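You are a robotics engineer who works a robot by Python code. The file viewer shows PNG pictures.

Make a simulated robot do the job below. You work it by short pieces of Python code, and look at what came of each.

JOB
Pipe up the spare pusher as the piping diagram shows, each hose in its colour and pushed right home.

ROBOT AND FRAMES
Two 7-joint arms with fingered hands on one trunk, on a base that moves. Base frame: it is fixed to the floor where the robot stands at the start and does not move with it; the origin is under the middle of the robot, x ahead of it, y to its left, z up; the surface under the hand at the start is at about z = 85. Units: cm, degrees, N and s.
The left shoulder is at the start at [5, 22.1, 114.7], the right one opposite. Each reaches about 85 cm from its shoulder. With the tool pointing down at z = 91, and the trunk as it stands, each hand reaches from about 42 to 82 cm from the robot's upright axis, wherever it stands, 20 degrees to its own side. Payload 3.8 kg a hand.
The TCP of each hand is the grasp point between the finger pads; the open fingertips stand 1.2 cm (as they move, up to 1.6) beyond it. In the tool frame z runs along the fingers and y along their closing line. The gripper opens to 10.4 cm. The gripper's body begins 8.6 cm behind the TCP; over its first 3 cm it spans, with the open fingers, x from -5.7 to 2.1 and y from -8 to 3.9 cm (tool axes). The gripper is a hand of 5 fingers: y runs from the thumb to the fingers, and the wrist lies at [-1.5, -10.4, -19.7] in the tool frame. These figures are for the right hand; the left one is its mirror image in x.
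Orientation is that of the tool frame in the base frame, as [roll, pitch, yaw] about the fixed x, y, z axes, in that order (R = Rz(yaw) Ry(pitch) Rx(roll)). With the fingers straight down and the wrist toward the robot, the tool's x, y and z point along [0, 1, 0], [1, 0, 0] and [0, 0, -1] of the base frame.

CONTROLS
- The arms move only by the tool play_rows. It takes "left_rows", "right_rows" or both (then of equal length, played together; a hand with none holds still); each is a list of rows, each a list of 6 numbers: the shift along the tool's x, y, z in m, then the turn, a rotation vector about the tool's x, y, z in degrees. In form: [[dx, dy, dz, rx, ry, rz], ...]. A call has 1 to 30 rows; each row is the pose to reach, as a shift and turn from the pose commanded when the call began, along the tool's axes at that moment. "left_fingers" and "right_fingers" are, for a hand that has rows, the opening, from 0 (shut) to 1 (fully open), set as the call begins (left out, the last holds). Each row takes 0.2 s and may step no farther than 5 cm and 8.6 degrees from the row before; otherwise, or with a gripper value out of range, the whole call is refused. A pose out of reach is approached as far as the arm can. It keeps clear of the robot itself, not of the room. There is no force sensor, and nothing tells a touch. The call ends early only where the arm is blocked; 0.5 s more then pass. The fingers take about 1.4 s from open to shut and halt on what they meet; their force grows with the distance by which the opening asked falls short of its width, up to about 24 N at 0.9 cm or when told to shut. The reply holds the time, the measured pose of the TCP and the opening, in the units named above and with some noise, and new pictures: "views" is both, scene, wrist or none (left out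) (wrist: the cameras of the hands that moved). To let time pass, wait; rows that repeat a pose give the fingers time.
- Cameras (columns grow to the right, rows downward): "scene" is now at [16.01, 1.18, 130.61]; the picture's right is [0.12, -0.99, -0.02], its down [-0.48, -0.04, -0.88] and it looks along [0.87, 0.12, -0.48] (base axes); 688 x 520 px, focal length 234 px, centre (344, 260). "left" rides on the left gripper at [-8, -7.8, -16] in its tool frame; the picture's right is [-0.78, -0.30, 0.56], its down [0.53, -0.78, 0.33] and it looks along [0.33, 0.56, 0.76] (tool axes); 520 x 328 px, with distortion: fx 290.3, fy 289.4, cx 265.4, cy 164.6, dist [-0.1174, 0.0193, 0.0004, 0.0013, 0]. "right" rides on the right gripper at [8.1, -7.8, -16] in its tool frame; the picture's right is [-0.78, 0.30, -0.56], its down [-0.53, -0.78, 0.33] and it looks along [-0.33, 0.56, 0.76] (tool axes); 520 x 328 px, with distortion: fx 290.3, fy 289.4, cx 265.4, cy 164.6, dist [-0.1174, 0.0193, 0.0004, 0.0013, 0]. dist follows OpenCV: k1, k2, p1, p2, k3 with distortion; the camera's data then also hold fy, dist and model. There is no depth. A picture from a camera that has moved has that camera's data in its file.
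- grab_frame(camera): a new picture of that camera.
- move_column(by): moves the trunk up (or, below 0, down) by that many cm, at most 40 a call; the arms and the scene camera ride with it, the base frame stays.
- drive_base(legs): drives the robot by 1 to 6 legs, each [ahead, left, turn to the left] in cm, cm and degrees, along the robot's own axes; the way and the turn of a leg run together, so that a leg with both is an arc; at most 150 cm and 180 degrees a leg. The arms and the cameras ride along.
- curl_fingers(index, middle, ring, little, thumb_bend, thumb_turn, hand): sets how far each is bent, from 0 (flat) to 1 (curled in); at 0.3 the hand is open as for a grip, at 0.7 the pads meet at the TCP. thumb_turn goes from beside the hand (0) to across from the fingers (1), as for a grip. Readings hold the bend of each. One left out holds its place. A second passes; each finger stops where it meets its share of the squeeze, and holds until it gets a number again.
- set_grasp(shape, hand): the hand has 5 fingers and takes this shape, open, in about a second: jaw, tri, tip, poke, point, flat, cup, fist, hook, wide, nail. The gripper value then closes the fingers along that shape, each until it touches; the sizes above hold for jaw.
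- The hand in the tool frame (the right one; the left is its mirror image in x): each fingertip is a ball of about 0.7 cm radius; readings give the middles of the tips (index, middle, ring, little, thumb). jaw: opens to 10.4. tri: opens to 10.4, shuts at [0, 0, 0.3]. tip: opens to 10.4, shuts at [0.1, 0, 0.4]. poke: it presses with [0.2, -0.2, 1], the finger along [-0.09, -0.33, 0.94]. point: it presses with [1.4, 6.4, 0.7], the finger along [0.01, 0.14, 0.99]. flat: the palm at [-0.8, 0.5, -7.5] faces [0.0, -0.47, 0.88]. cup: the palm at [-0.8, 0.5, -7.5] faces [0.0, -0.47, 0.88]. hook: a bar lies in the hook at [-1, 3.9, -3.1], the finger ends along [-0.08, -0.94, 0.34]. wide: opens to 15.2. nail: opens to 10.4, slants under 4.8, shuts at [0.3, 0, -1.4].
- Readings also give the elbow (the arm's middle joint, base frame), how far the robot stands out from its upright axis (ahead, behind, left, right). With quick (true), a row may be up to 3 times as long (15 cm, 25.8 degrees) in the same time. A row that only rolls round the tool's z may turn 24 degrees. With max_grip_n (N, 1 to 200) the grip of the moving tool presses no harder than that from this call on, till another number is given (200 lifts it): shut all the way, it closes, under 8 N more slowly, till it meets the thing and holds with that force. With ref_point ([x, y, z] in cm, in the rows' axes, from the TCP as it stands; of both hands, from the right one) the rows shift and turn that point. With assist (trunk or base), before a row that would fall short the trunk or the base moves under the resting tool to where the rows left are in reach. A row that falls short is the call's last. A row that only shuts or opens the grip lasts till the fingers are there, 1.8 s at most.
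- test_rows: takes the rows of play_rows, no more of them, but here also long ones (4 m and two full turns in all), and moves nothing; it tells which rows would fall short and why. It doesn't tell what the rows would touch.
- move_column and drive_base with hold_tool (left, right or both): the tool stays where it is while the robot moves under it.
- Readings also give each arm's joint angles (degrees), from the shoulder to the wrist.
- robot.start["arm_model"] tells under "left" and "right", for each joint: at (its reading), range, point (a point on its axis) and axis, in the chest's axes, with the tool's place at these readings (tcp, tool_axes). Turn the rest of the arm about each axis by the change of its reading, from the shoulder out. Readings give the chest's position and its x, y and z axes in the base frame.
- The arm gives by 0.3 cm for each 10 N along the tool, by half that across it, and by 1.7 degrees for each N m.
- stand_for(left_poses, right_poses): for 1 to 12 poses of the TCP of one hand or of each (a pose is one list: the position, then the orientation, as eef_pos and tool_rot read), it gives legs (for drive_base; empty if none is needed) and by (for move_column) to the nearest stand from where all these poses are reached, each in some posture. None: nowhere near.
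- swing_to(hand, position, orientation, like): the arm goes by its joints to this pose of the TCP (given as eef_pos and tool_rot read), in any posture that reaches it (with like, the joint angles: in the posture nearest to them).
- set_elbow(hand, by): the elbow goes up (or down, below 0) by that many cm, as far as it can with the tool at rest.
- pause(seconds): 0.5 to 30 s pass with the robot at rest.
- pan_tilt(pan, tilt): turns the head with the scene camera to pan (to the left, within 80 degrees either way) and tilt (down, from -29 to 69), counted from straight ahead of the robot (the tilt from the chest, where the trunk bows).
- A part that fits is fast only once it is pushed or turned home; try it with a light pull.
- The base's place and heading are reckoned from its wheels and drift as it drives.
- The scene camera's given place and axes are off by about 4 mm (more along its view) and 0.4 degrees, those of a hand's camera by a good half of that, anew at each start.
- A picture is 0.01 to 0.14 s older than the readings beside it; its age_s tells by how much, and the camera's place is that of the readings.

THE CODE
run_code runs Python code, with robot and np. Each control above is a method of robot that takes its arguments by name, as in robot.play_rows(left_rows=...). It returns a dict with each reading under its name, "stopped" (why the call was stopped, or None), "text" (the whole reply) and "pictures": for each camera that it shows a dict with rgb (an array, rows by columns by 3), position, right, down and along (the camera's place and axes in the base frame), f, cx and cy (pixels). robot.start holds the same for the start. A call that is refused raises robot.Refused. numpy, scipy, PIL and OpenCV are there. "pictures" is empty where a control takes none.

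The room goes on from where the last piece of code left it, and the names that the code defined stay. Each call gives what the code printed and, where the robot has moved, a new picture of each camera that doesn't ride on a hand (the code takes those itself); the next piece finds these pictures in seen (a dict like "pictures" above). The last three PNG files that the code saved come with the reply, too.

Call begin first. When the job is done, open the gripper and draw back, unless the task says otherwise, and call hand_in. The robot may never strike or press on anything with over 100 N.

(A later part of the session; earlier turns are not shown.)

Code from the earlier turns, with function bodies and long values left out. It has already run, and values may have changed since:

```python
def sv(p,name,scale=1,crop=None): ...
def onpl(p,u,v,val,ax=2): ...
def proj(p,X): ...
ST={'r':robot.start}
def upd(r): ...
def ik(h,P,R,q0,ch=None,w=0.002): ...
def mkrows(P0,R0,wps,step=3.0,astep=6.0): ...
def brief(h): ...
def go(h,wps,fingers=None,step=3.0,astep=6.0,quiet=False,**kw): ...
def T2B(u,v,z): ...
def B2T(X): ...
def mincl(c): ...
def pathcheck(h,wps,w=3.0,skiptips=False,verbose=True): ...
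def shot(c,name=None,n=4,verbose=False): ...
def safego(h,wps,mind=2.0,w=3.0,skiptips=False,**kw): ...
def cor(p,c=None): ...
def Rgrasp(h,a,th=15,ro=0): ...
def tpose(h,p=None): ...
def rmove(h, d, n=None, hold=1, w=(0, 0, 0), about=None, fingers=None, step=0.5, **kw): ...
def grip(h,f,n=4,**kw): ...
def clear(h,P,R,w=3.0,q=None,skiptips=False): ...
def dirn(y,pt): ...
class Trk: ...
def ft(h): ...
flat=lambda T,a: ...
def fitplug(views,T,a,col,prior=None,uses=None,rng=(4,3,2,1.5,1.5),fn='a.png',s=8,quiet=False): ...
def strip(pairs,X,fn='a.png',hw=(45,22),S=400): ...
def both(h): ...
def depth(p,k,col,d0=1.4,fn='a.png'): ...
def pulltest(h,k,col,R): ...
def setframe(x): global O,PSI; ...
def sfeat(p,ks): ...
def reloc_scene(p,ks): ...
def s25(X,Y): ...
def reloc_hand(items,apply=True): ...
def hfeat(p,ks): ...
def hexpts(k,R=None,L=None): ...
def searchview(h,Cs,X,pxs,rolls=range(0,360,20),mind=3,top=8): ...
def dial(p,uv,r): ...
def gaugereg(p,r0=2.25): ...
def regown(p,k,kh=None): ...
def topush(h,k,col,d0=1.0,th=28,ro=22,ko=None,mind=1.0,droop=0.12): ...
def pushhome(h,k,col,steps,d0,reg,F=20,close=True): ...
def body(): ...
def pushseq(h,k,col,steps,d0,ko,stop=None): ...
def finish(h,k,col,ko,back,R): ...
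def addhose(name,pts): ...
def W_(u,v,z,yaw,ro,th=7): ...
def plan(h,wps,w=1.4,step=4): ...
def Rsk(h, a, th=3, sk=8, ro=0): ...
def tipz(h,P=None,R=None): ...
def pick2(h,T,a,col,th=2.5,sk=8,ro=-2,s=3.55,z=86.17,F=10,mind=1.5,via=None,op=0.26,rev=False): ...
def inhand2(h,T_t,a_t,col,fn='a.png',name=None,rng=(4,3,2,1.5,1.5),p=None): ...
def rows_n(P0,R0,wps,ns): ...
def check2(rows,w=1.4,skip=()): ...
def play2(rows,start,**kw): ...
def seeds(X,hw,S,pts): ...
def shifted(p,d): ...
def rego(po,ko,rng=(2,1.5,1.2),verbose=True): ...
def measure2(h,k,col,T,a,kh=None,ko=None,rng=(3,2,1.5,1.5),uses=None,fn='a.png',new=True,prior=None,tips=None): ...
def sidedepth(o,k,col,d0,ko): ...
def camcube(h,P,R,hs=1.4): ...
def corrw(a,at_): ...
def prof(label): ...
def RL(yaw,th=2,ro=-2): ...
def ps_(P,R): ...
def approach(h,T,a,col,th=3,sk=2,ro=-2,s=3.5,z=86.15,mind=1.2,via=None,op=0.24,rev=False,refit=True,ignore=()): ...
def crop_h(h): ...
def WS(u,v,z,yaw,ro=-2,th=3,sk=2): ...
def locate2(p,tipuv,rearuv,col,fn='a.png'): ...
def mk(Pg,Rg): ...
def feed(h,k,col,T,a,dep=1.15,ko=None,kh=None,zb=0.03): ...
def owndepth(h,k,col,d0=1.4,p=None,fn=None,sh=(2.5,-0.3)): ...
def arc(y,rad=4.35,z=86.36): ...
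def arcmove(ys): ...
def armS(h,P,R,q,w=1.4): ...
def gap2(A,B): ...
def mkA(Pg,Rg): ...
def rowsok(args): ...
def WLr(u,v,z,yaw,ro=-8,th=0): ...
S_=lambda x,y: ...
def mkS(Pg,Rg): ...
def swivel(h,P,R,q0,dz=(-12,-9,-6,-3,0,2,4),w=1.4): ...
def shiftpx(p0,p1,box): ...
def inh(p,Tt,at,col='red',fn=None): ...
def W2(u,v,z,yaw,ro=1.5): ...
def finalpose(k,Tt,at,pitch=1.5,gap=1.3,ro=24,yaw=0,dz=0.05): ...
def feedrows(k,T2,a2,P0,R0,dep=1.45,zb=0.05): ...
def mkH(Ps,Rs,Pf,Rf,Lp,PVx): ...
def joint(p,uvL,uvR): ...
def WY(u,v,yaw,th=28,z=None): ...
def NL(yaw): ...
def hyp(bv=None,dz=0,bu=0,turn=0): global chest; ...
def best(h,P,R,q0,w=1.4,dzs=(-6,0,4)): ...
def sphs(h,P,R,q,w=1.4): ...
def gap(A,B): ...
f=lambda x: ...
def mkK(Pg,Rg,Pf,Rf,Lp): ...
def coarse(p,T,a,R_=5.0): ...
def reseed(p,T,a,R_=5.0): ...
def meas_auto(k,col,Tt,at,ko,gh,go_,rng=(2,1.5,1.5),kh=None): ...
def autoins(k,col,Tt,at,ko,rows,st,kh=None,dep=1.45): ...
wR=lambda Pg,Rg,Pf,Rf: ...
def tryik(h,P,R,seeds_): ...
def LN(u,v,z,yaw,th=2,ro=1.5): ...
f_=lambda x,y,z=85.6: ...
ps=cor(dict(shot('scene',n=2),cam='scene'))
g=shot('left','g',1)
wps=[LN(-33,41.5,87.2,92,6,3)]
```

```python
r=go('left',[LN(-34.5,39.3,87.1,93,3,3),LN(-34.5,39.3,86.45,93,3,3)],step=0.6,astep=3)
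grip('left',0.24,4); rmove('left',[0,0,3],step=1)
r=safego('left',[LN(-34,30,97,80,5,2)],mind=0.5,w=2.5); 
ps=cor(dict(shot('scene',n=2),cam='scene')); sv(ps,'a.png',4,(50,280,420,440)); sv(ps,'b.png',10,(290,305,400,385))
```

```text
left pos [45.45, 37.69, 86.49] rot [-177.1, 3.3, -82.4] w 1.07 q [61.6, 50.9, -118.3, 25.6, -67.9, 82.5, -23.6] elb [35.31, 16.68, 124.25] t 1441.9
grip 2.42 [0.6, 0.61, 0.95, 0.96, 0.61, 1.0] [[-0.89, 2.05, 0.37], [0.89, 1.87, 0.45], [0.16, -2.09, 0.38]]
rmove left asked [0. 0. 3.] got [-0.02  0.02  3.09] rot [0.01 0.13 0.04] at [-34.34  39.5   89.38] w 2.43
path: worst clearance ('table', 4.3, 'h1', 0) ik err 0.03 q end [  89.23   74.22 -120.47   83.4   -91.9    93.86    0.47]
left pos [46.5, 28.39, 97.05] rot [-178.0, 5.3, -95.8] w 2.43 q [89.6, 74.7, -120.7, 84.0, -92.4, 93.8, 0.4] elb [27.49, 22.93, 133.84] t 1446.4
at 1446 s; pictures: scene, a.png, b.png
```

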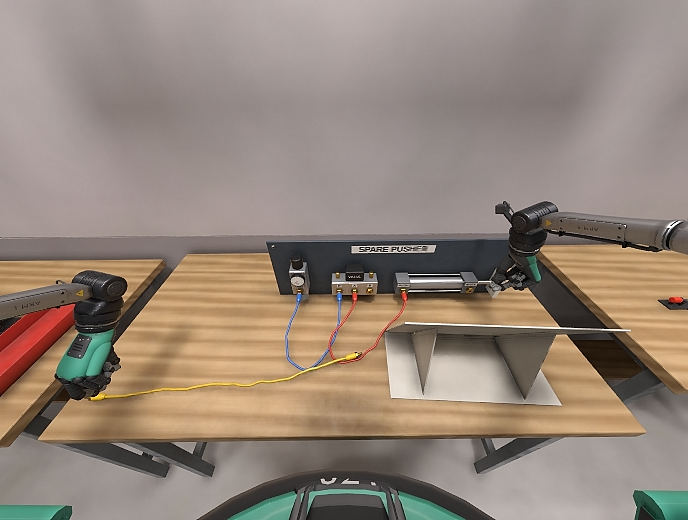

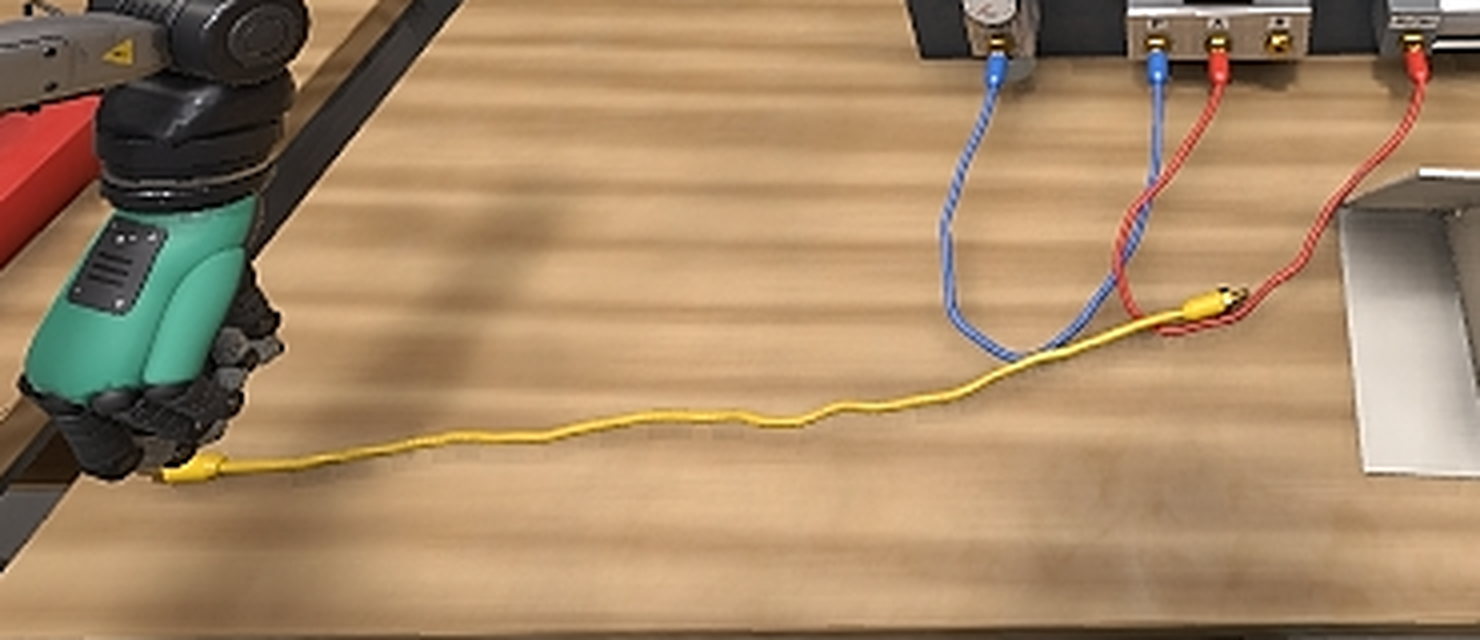

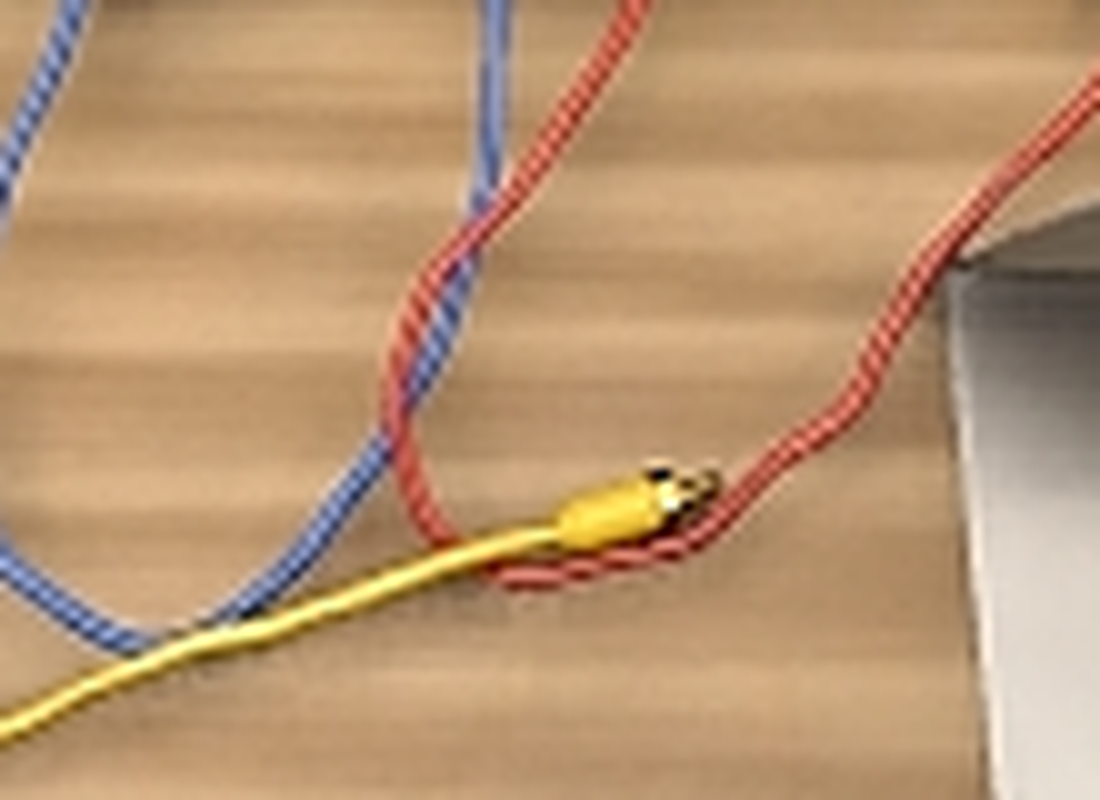

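```python
f_=lambda x,y,z=85.5:B2T(onpl(ps,50+x/4,280+y/4,z)).round(1)
print([f_(*x) for x in [(880,407),(955,393),(1000,372),(1040,357),(1100,338),(1150,320)]])
r=safego('left',[LN(-31,-6,94,115)],fingers=0.17); assert r
upd(robot.pause(seconds=0.5)); g=shot('left','g',1); sv(g,'a.png',3)
```

```text
[array([-31.1,  -3.3,  85.5]), array([-30.3,  -8.1,  85.5]), array([-29. , -10.9,  85.5]), array([-28. , -13.6,  85.5]), array([-26.8, -17.7,  85.5]), array([-25.6, -21.2,  85.5])]
path: worst clearance ('blue', 6.8, 'h2', 12) ik err 0.0 q end [  79.18   42.47 -110.93   89.22  -64.22   77.06   62.67]
left pos [53.54, -7.21, 94.43] rot [-179.2, 1.8, -61.0] w 1.91 q [80.8, 42.4, -112.5, 89.1, -62.3, 77.0, 61.6] elb [41.02, 14.07, 130.42] t 1449.6
at 1450 s; pictures: scene, a.png
```

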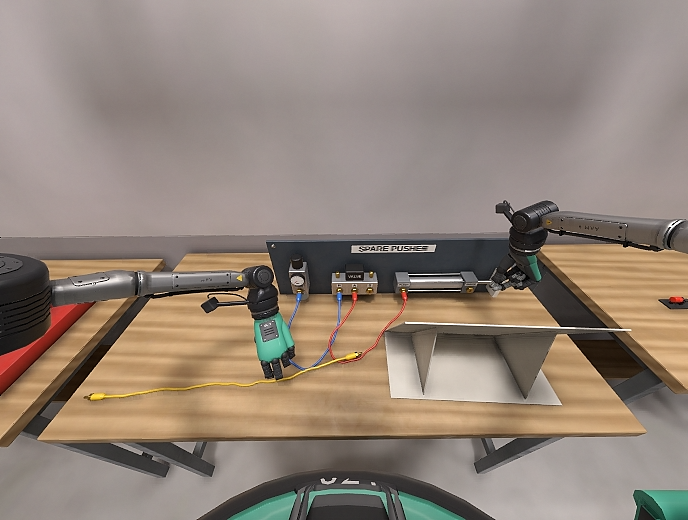

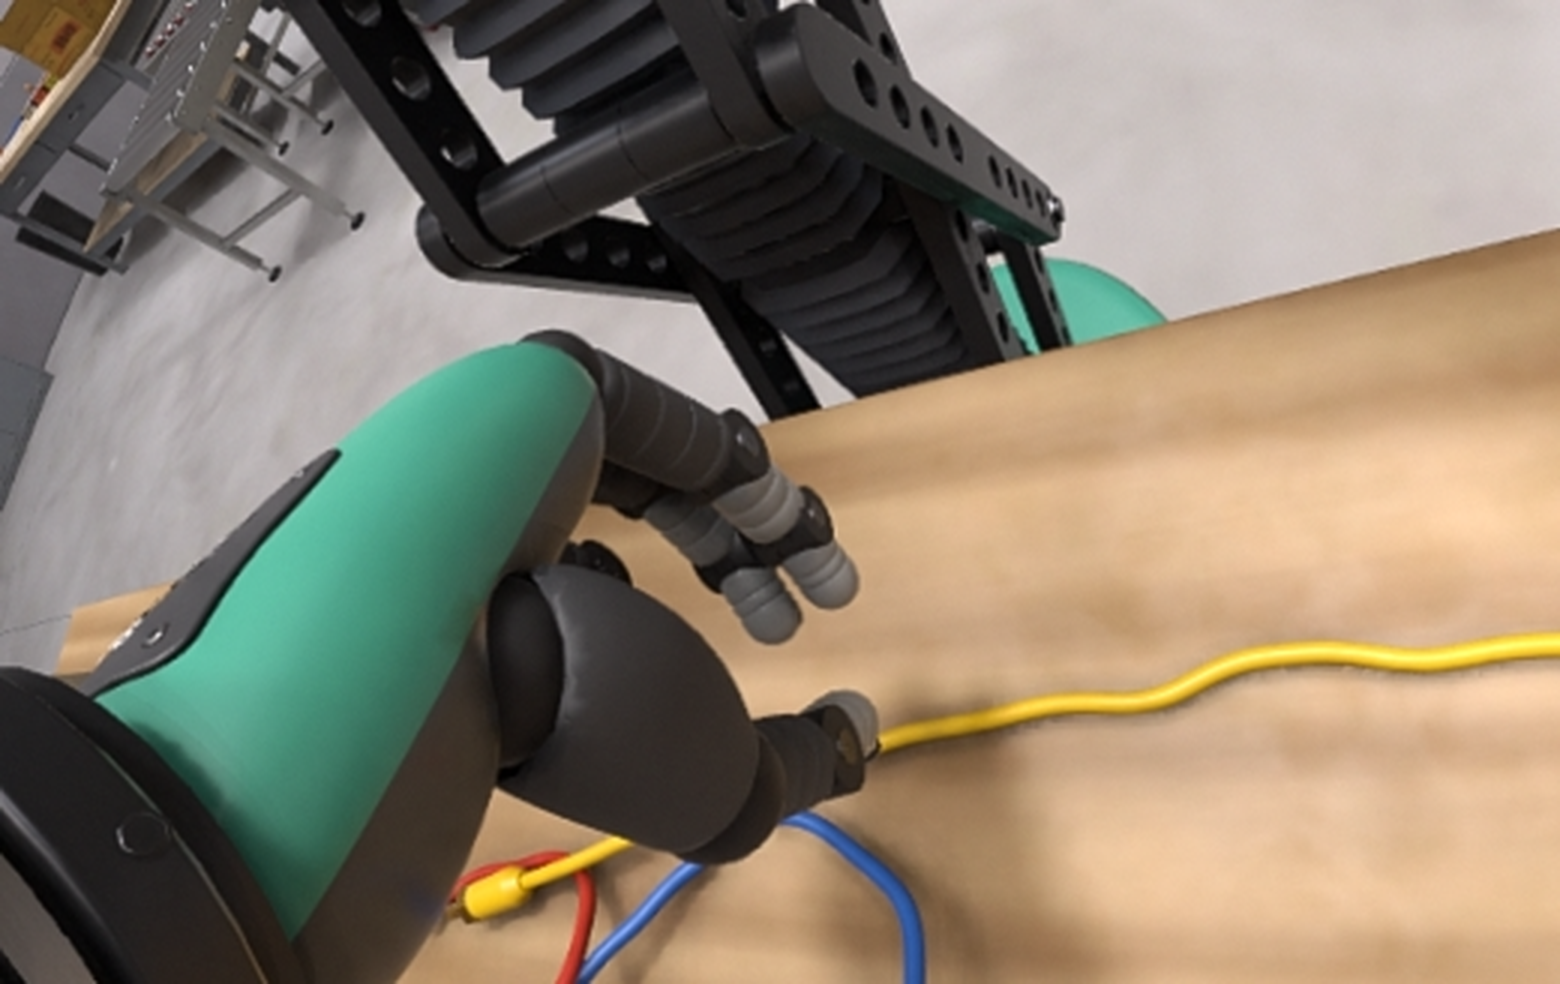

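```python
pc=cor(g); H=[B2T(onpl(pc,x/3-0.33,y/3-0.33,85.5)) for x,y in [(890,738),(940,728),(990,719),(1070,702)]]; print(np.round(H,2))
print('blue',[B2T(onpl(pc,x/3,y/3,85.55)).round(1) for x,y in [(800,820),(850,848),(900,900)]])
d=H[2]-H[0]; yaw=np.degrees(np.arctan2(d[1],d[0])); c=(H[0]+H[1])/2; print(yaw,c)
r=safego('left',[LN(c[0],c[1],89,yaw,2,3)],mind=1,w=2,quiet=True); assert r
tk=Trk('left'); tk.to(*LN(c[0],c[1],86.38,yaw,2,3)); print(tipz('left'))
grip('left',0,7,max_grip_n=3); g=shot('left','g',1); sv(g,'a.png',5,(220,150,360,270))
```

```text
[[-30.29  -8.51  85.5 ]
 [-30.52  -6.83  85.5 ]
 [-30.7   -5.23  85.5 ]
 [-31.04  -2.83  85.5 ]]
blue [array([-27.8, -11.6,  85.6]), array([-27. ,  -9.8,  85.6]), array([-25.5,  -8.1,  85.6])]
97.16823226979577 [-30.4   -7.67  85.5 ]
path: worst clearance ('blue', 2.0, 'h2', 2) ik err 0.01 q end [  76.4    31.3  -115.25   80.38  -68.94   78.1    49.56]
to [-30.4   -7.67  86.38] meas-target [0.18 0.13 0.18] [ 0.21 -0.03 -0.  ] [ 0.17 -0.43  0.17] w 1.91
[86.13 86.04 86.34]
grip 0.01 [0.71, 0.71, 0.98, 0.99, 0.7, 1.0] [[-0.85, -0.12, 0.24], [0.82, 0.14, 0.44], [-0.01, -0.74, 0.41]]
at 1455 s; pictures: scene, a.png
```

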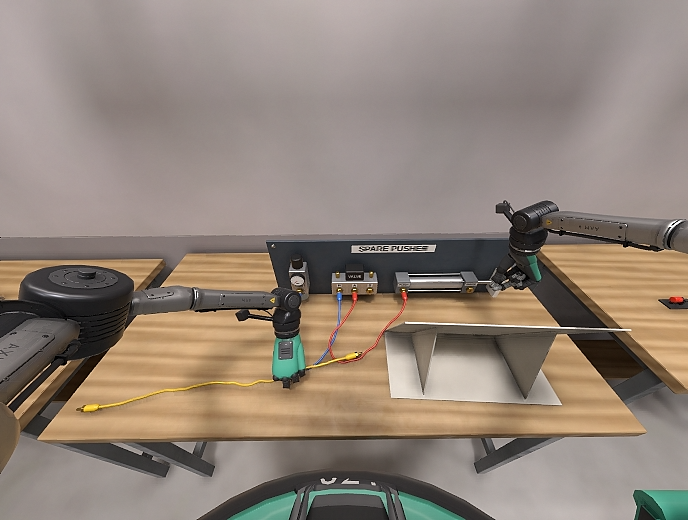

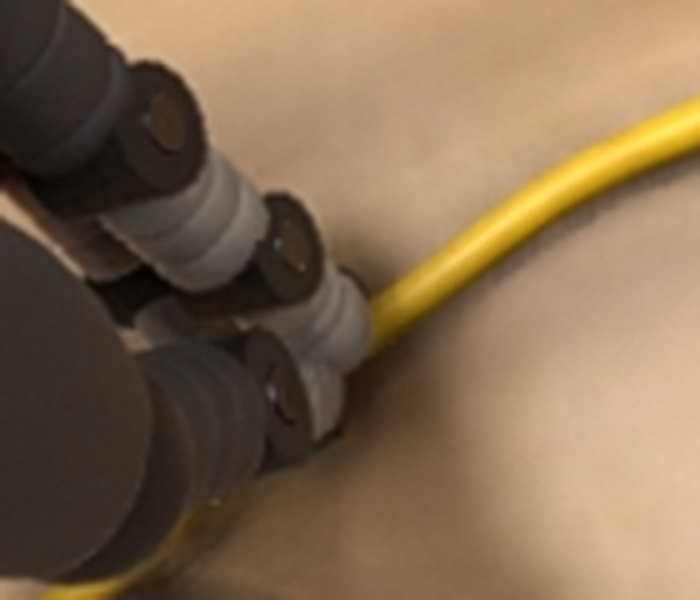

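```python
grip('left',0.17,4); g=shot('left','g',1); pc=cor(g); sv(g,'b.png',5,(220,150,360,270))
P,R=tpose('left'); print(B2T(P),tipz('left'))
rmove('left',[0,0,86.22-P[2]]); print(tipz('left'))
```

```text
grip 1.68 [0.63, 0.63, 0.95, 0.96, 0.64, 1.0] [[-0.91, 1.66, 0.34], [0.86, 1.56, 0.39], [-0.01, -1.68, 0.31]]
[-30.22  -7.52  86.58] [86.18 86.07 86.38]
rmove left asked [ 0.    0.   -0.36] got [-0.09 -0.08 -0.33] rot [-0.01  0.16  0.06] at [-30.31  -7.6   86.25] w 1.68
[85.85 85.76 86.04]
at 1457 s; pictures: scene, b.png
```

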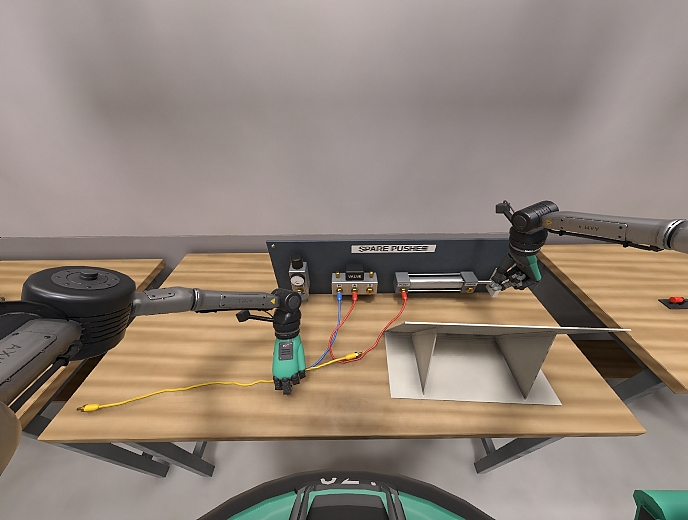

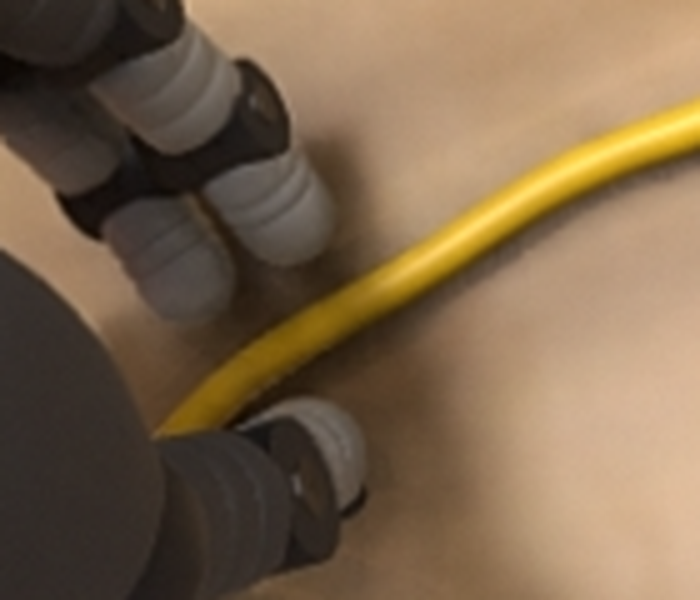

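```python
grip('left',0,7,max_grip_n=3); g=shot('left','g',1); sv(g,'a.png',5,(220,150,360,270)); print(tipz('left'))
```

```text
grip 0.0 [0.69, 0.7, 0.98, 1.0, 0.7, 1.0] [[-0.92, 0.54, 0.44], [0.97, 0.63, 0.56], [0.05, -0.74, 0.59]]
[85.85 85.65 85.74]
at 1459 s; pictures: scene, a.png
```

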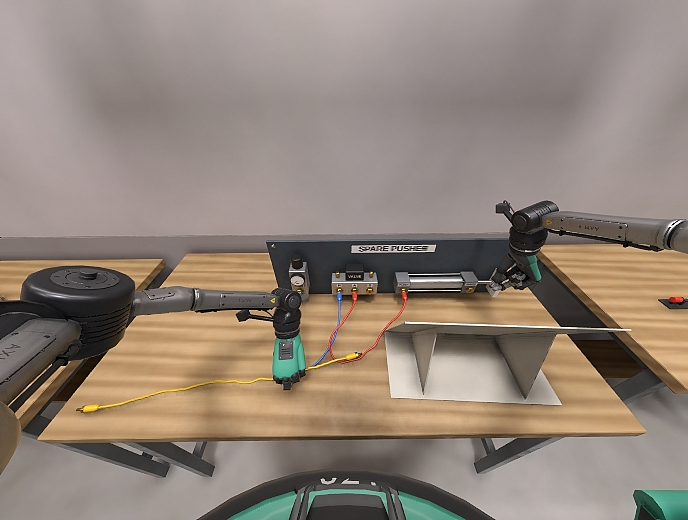

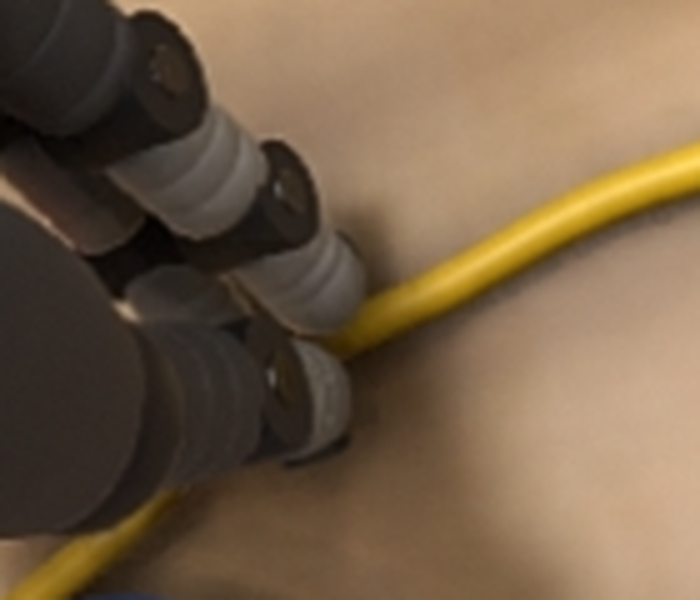

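```python
tk=Trk('left'); P,R=tpose('left'); z0=B2T(P)[2]; print(B2T(P))
tk.to(*LN(-35.5,-4,z0,90,2,3),step=0.6,astep=1.5)
ps=cor(dict(shot('scene',n=1),cam='scene')); sv(ps,'a.png',4,(40,300,410,460)); g=shot('left','g',1); sv(g,'b.png',2)
```

```text
[-30.27  -7.64  86.29]
to [-35.5   -4.    86.29] meas-target [ 0.22 -0.32  0.02] [ 0.09 -0.24  0.13] [-0.33 -0.06 -0.18] w 0.0
at 1462 s; pictures: scene, a.png, b.png
```

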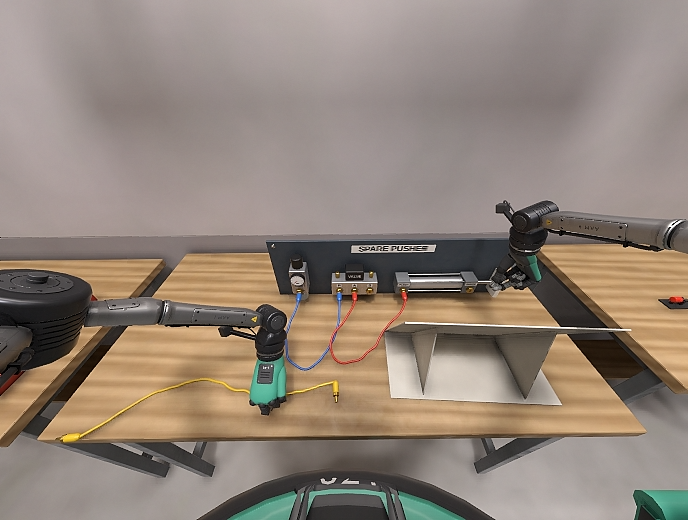

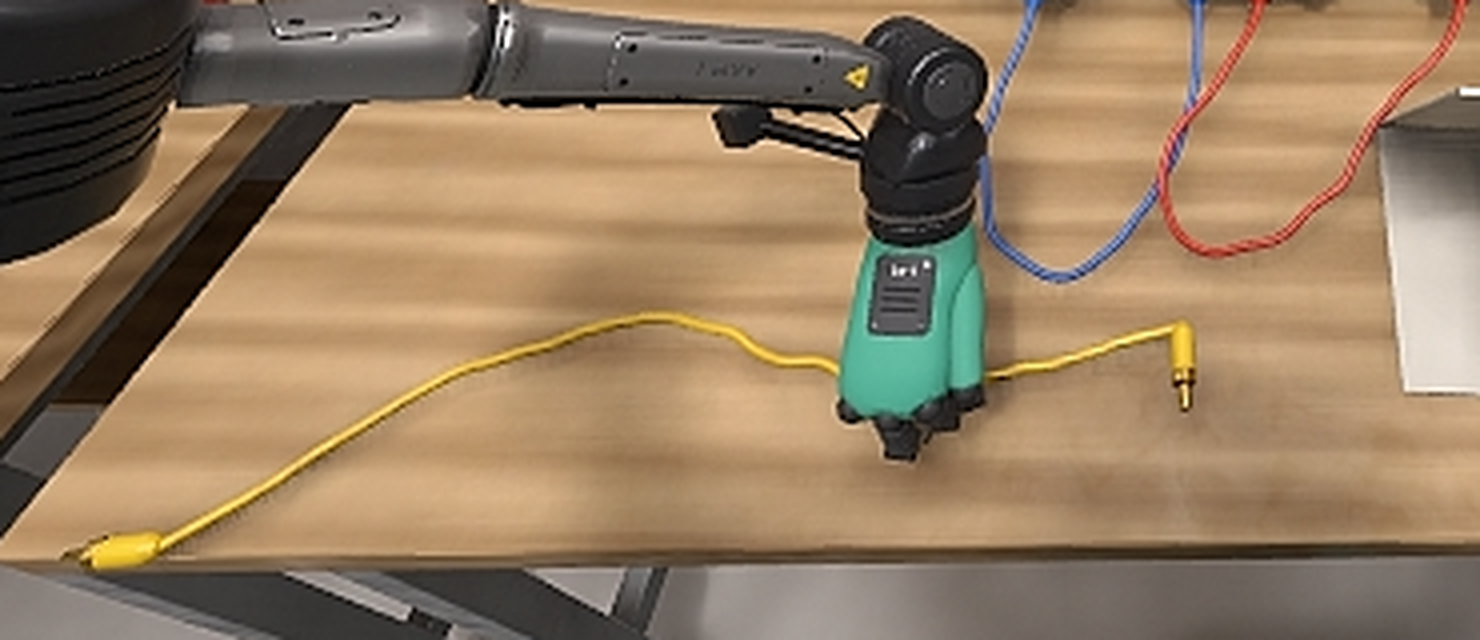

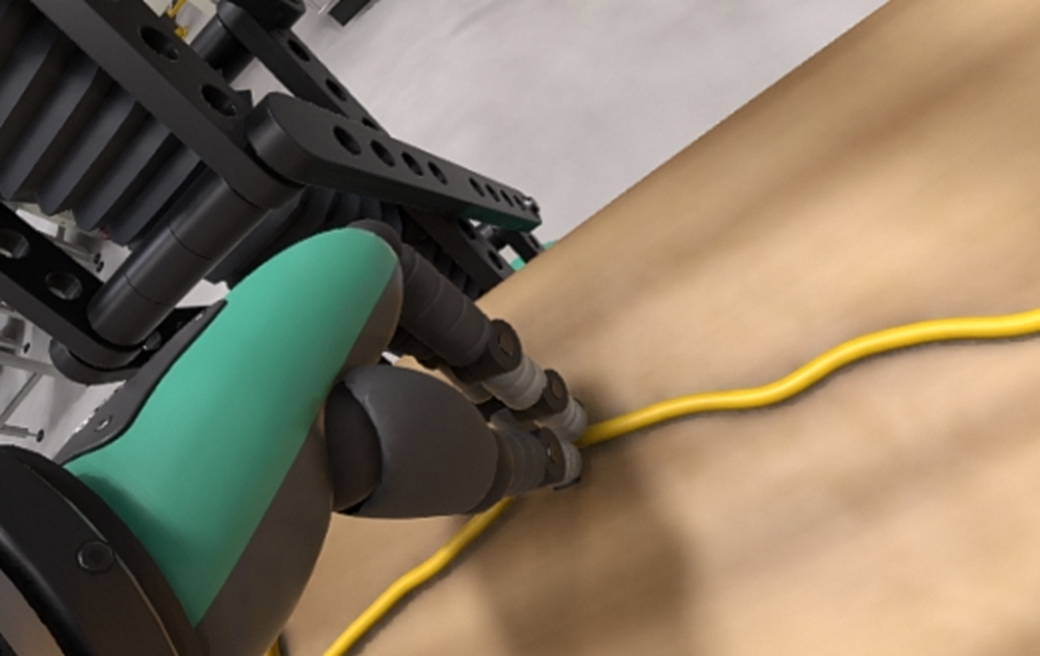

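```python
tk.to(*LN(-35,-8.5,z0,92,2,3),step=0.6,astep=1.5)
ps=cor(dict(shot('scene',n=1),cam='scene')); sv(ps,'a.png',4,(40,300,410,460))
```

```text
to [-35.    -8.5   86.29] meas-target [-0.18  0.29  0.23] [-0.01  0.3   0.17] [ 0.4   0.54 -0.03] w 0.0
at 1464 s; pictures: scene, a.png
```

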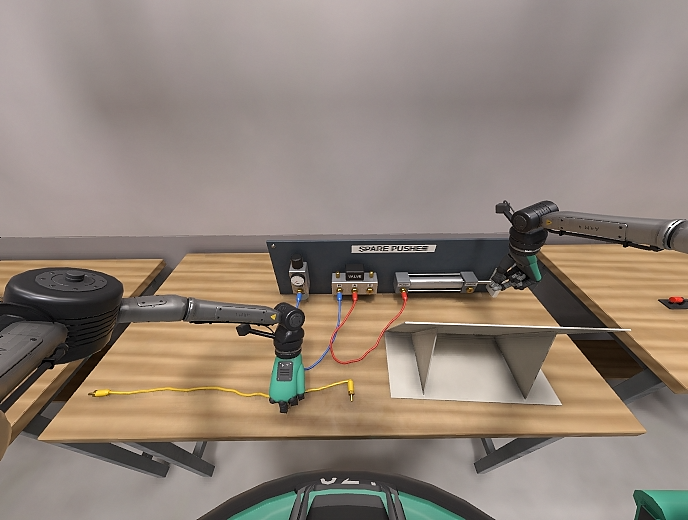

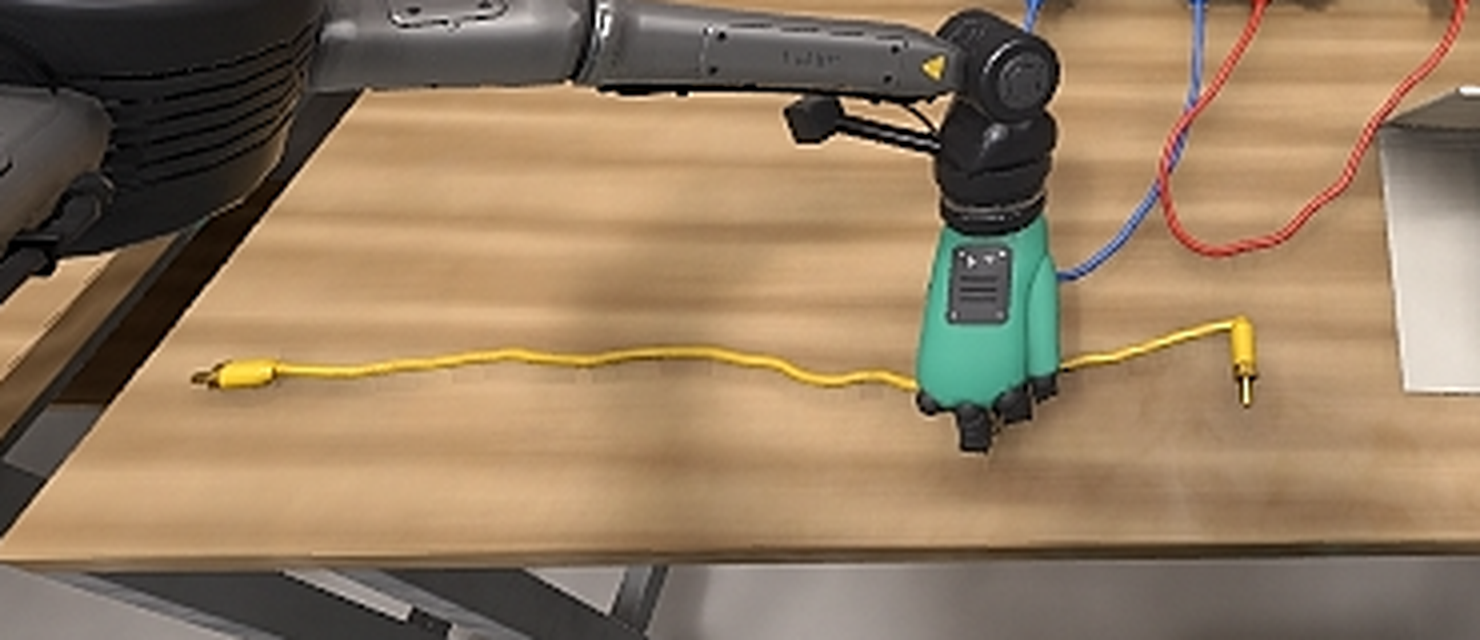

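```python
grip('left',0.24,4); rmove('left',[0,0,4],step=1)
ps=cor(dict(shot('scene',n=2),cam='scene')); sv(ps,'a.png',4,(40,300,410,460))
f_=lambda x,y,z=85.92:B2T(onpl(ps,40+x/4,300+y/4,z)).round(1)
print(f_(1243,320),f_(1247,406))
plan('left',[LN(-33,-15,95,140),LN(-33.2,-24.5,94.5,180),LN(-33.2,-24.5,86.3,180),LN(-34,-23.5,86.5,230),LN(-34.5,-22.5,86.5,275)],step=8)
```

```text
grip 2.55 [0.61, 0.59, 0.95, 0.96, 0.6, 1.0] [[-0.9, 1.8, 0.45], [0.93, 2.09, 0.43], [0.0, -2.14, 0.3]]
rmove left asked [0. 0. 4.] got [-0.06 -0.11  3.75] rot [ 0.08 -0.27  0.06] at [-35.1   -8.46  90.05] w 2.54
[-31.4 -24.7  85.9] [-36.5 -24.7  85.9]
[-35. -10.  91.] [  79.   36. -115.   93.  -68.   74.   63.] [-39.  14. 129.] 0.0 {'table': (4.8, 'h1')}
[-34. -12.  93.] [  79.   37. -113.   94.  -65.   70.   71.] [-40.  14. 129.] 0.0 {}
[-34. -13.  94.] [  79.   39. -112.   96.  -63.   65.   81.] [-40.  15. 129.] 0.0 {}
[-33. -15.  95.] [  80.   41. -111.   98.  -62.   59.   92.] [-41.  16. 130.] 0.0 {}
[-33. -18.  95.] [  81.   40. -112.  101.  -65.   48.  107.] [-40.  15. 130.] 0.0 {}
[-33. -21.  95.] [  82.   37. -116.  104.  -71.   37.  125.] [-40.  14. 130.] 0.0 {}
[-33. -25.  95.] [  84.   34. -119.  107.  -86.   28.  154.] [-39.  13. 131.] 0.0 {}
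[-33. -25.  90.] [  79.   31. -120.  101.  -87.   25.  151.] [-38.  12. 129.] 0.0 {'table': (4.0, 'h1')}
[-33. -25.  86.] [  74.   29. -120.   95.  -86.   22.  146.] [-39.  10. 126.] 0.0 {'red': (3.4, 'h11'), 'table': (-0.1, 'h1')}
[-33. -24.  86.] [  92.   15. -146.  100.  -19.   -5.  109.] [-35.   5. 133.] 0.1 {'red': (3.5, 'h11'), 'table': (-0.1, 'h1')}
[-34. -24.  86.] [  92.   16. -146.  104.   -4.  -17.  103.] [-36.   5. 133.] 0.0 {'red': (3.7, 'h10'), 'table': (-0.0, 'h1')}
[-34. -24.  86.] [  90.   17. -145.  108.    1.  -28.  106.] [-36.   5. 133.] 0.0 {'red': (3.7, 'h4'), 'table': (0.0, 'h1')}
[-34. -24.  87.] [  88.   17. -143.  111.    6.  -39.  111.] [-36.   6. 132.] 0.0 {'red': (3.7, 'h4'), 'table': (0.1, 'h1')}
[-34. -23.  87.] [  85.   17. -140.  112.   11.  -52.  117.] [-36.   5. 130.] 0.0 {'red': (3.8, 'h4'), 'table': (0.1, 'h1')}
[-34. -23.  87.] [  81.   17. -136.  112.   16.  -64.  124.] [-36.   5. 128.] 0.0 {'red': (4.2, 'h3'), 'table': (0.1, 'h1')}
[-35. -23.  87.] [  77.   15. -132.  111.   22.  -74.  131.] [-37.   4. 126.] 0.0 {'red': (4.3, 'h3'), 'table': (0.1, 'h1')}
at 1468 s; pictures: scene, a.png
```

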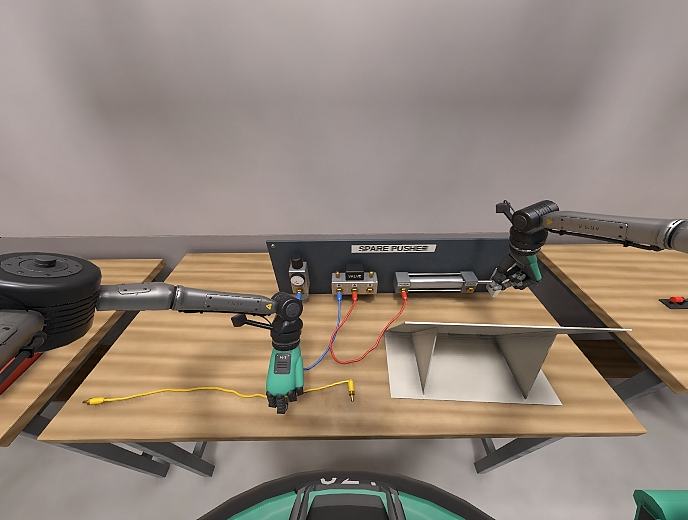

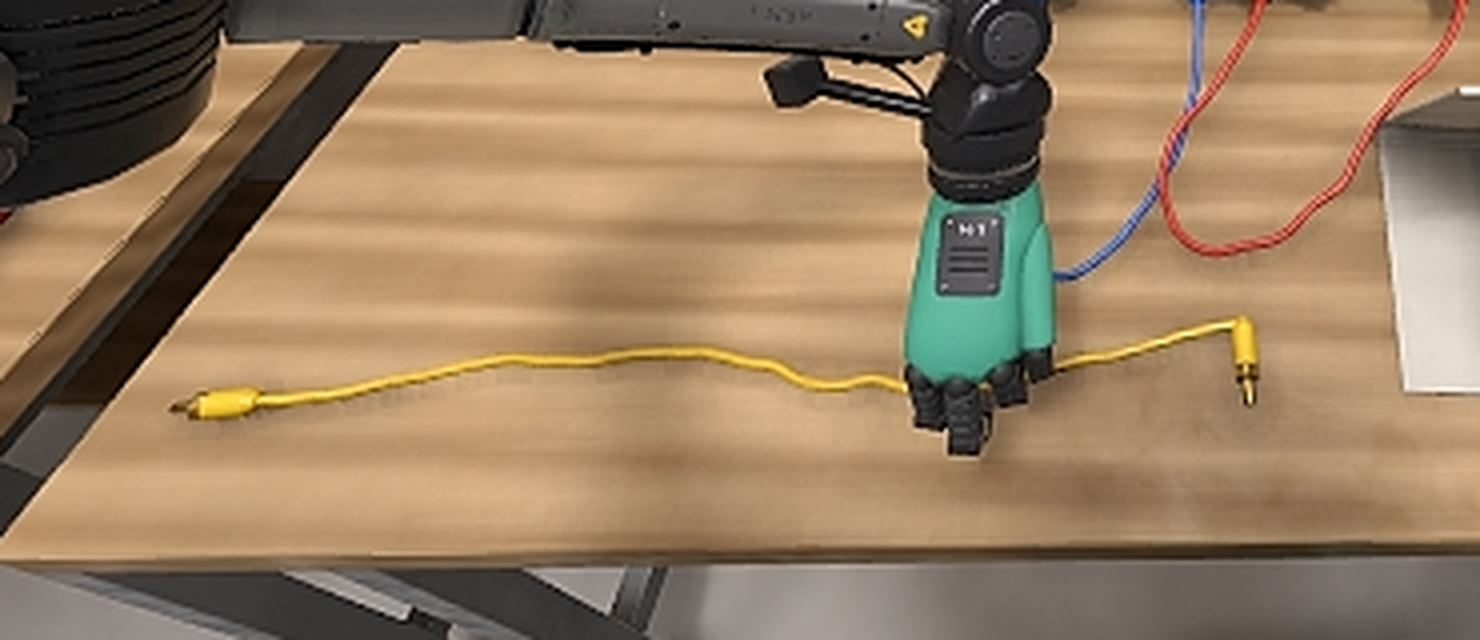

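```python
def jpath(h,wps,q,step=3,ast=10):
    P0,R0=wps[0]; q,e,ea=ik(h,P0,R0,q,w=0.01); Q=[q]; w=None; em=e+ea
    for P,R in mkrows(P0,R0,wps[1:],step,ast):
        q,e,ea=ik(h,P,R,q,w=0.01); Q.append(q); em=max(em,e+ea)
        m=mincl({k:v for k,v in clear(h,P,R,1.4,q,False).items() if k not in('table','blue','red')})
        if w is None or m[1]<w[1]: w=m
    Q=np.array(Q); print('  start',Q[0].round(0),'end',Q[-1].round(0),'maxstep',np.abs(np.diff(Q,axis=0)).max().round(0),'err',round(em,2),w,'min|q6|',np.abs(Q[:,5]).min().round(0))
q0=np.array(ST['r']['left_joint angles'])
for th in (-15,2,15,28):
    print(th); jpath('left',[LN(-33.2,-24.5,86.3,170,th),LN(-34,-23,86.5,220,th),LN(-34.5,-22,86.5,270,th)],q0)
for th in (2,15):
    print('right',th); RR=lambda u,v,z,y:(T2B(u,v,z),Rgrasp('right',dirn(y,0),th,1.5))
    jpath('right',[RR(-33.2,-24.5,86.3,0),RR(-34,-23,86.5,50),RR(-34.5,-22,86.5,100)],np.array([80,40,-120,90,-60,50,-70.]))
```

```text
-15
  start [  45.   38.  -88.  103. -121.   37.  138.] end [ -45.  -22.   -6.  112. -163.   19.  133.] maxstep 38.0 err 34.85 ('stand', 7.6, 'h5') min|q6| 19.0
2
  start [  73.   27. -118.   91.  -72.   29.  125.] end [  77.   17. -133.  112.   19.  -71.  128.] maxstep 41.0 err 0.99 ('stand', 7.8, 'h4') min|q6| 2.0
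15
  start [  70.   22. -114.   78.  -56.   43.  116.] end [  80.   22. -139.  115.    5.  -61.  143.] maxstep 27.0 err 0.11 ('stand', 7.7, 'h6') min|q6| 5.0
28
  start [  65.   16. -110.   62.  -48.   59.  113.] end [  75.   31. -138.  114.  -13.  -52.  154.] maxstep 14.0 err 0.04 ('stand', 7.5, 'h6') min|q6| 6.0
right 2
  start [  85.  -13. -139.   80.  -86.   78.    3.] end [  91.   -0. -146.  110. -156.   59.  -40.] maxstep 7.0 err 0.07 ('arm', -4.5, '22-19') min|q6| 59.0
right 15
  start [  83.  -13. -138.   85. -100.   82.   20.] end [  91.    5. -146.  111. -163.   51.  -33.] maxstep 8.0 err 5.56 ('arm', -1.7, '22-20') min|q6| 51.0
at 1468 s; pictures: none, as the robot has not moved
```

```python
def LT(u,v,z,yaw,th=28):
    R=Rgrasp('left',dirn(yaw,0),th,2.0); return (T2B(u,v,z)-R@np.array([0,0,0.36]),R)
rmove('left',[0,0,3],step=1.5)
upd(robot.set_grasp(shape='tip',hand='left'))
r=safego('left',[LT(-33,-15,96,135,15),LT(-33.2,-24.5,93,175)],fingers=0.26); assert r
upd(robot.pause(seconds=0.5)); g=shot('left','g',1); sv(g,'a.png',3); print(proj(cor(g),T2B(-36.5,-24.7,85.92)),proj(cor(g),T2B(-31.4,-24.7,85.92)))
```

```text
rmove left asked [0. 0. 3.] got [-0.03  0.18  3.01] rot [ 0.01  0.01 -0.07] at [-35.13  -8.28  93.06] w 2.54
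path: worst clearance ('table', 6.5, 'h1', 11) ik err 0.01 q end [  75.31   24.07 -111.64   79.74  -48.24   53.24  127.33]
left pos [53.64, -25.67, 93.49] rot [-177.3, 28.2, 2.5] w 2.89 q [74.8, 24.0, -111.1, 79.2, -49.0, 53.9, 127.8] elb [45.32, 6.33, 126.85] t 1472.9
[313.9  229.84] [261.68 253.08]
at 1473 s; pictures: scene, a.png
```

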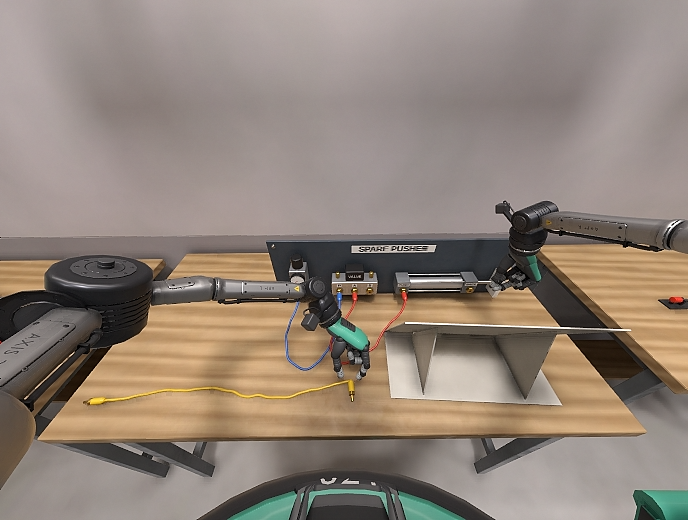

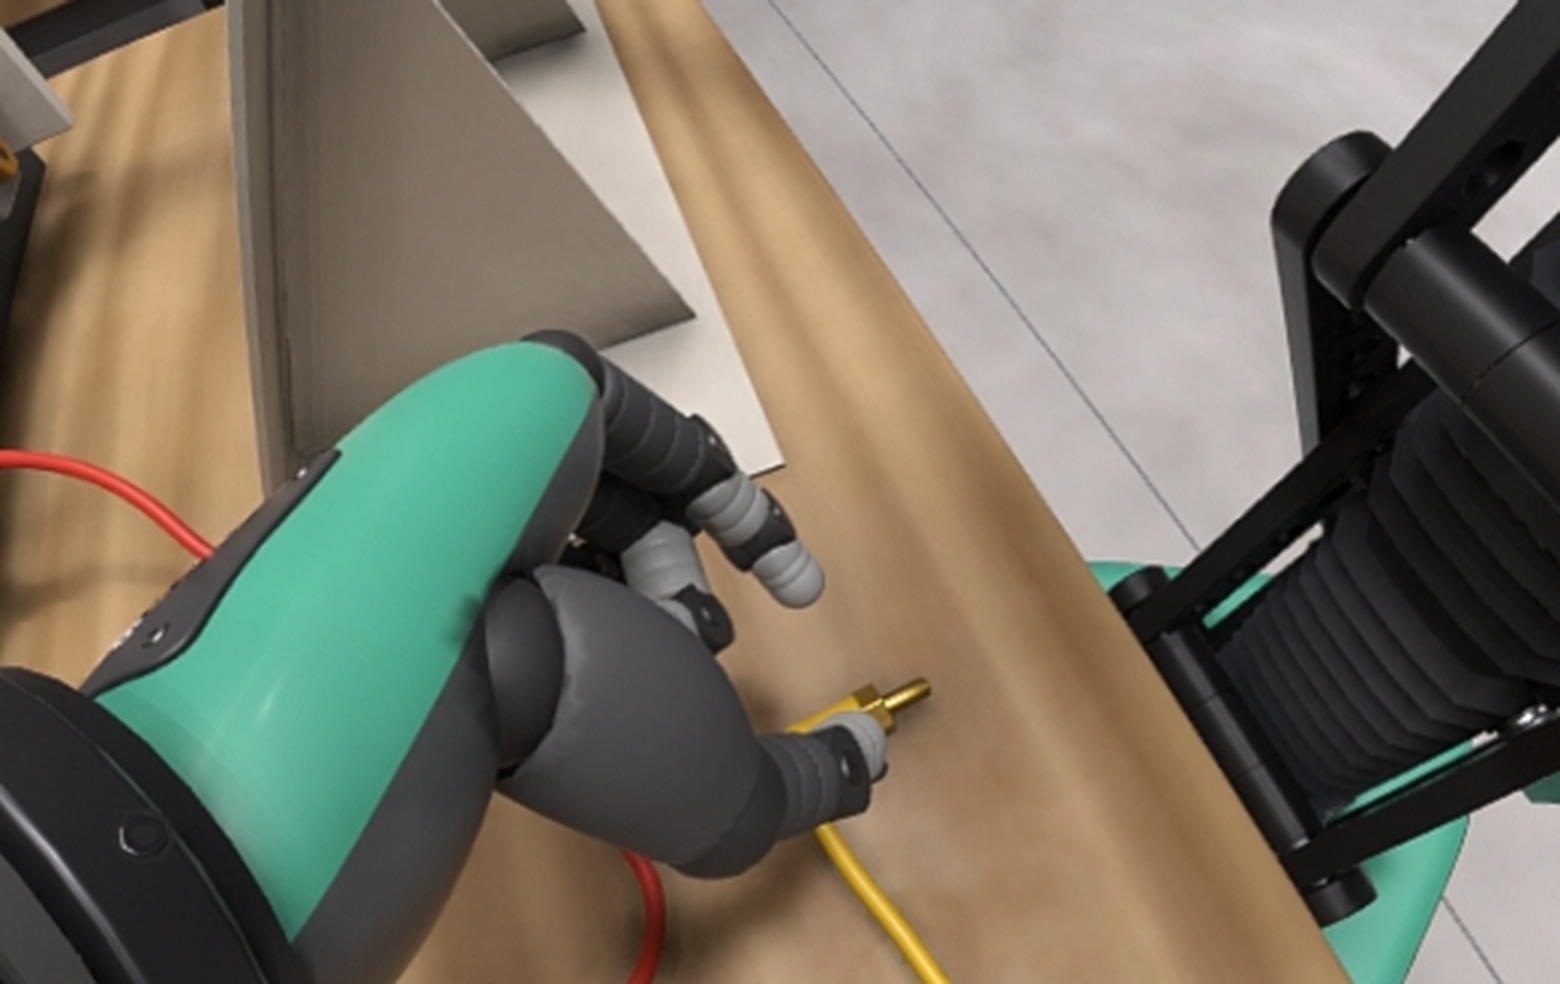

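```python
pc=cor(g); T=onpl(pc,930/3-0.3,686/3-0.3,85.92); a=dirn(180,0); c=B2T(T-2.9*a); print(B2T(T),c)
r=safego('left',[LT(c[0],c[1],88.3,178)],mind=1,w=2.7,quiet=True); assert r
upd(robot.pause(seconds=0.5)); g=shot('left','g',1); pc=cor(g); T=reseed(pc,T,a); T[2]=85.92
T,a=fitplug([pc],T,a,'yellow',flat,rng=(3,2,1.5,1.5)); print(tipz('left'),ft('left'))
```

```text
[-36.22 -24.98  85.92] [-33.32 -24.98  85.92]
path: worst clearance ('table', 1.8, 'h1', 1) ik err 0.0 q end [  68.65   21.24 -111.14   72.62  -49.02   50.33  124.55]
  coarse [-1.   0.5] 0.131
plug tip [-36.25 -25.02  85.92] yaw,pitch [183.08   0.02] n [53] sd [0.02 0.03 0.06 0.45 0.56]
[87.96 92.15 88.27] [[0.02, 2.04, 0.42], [-0.06, -2.21, 0.29]]
at 1475 s; pictures: scene, a.png
```

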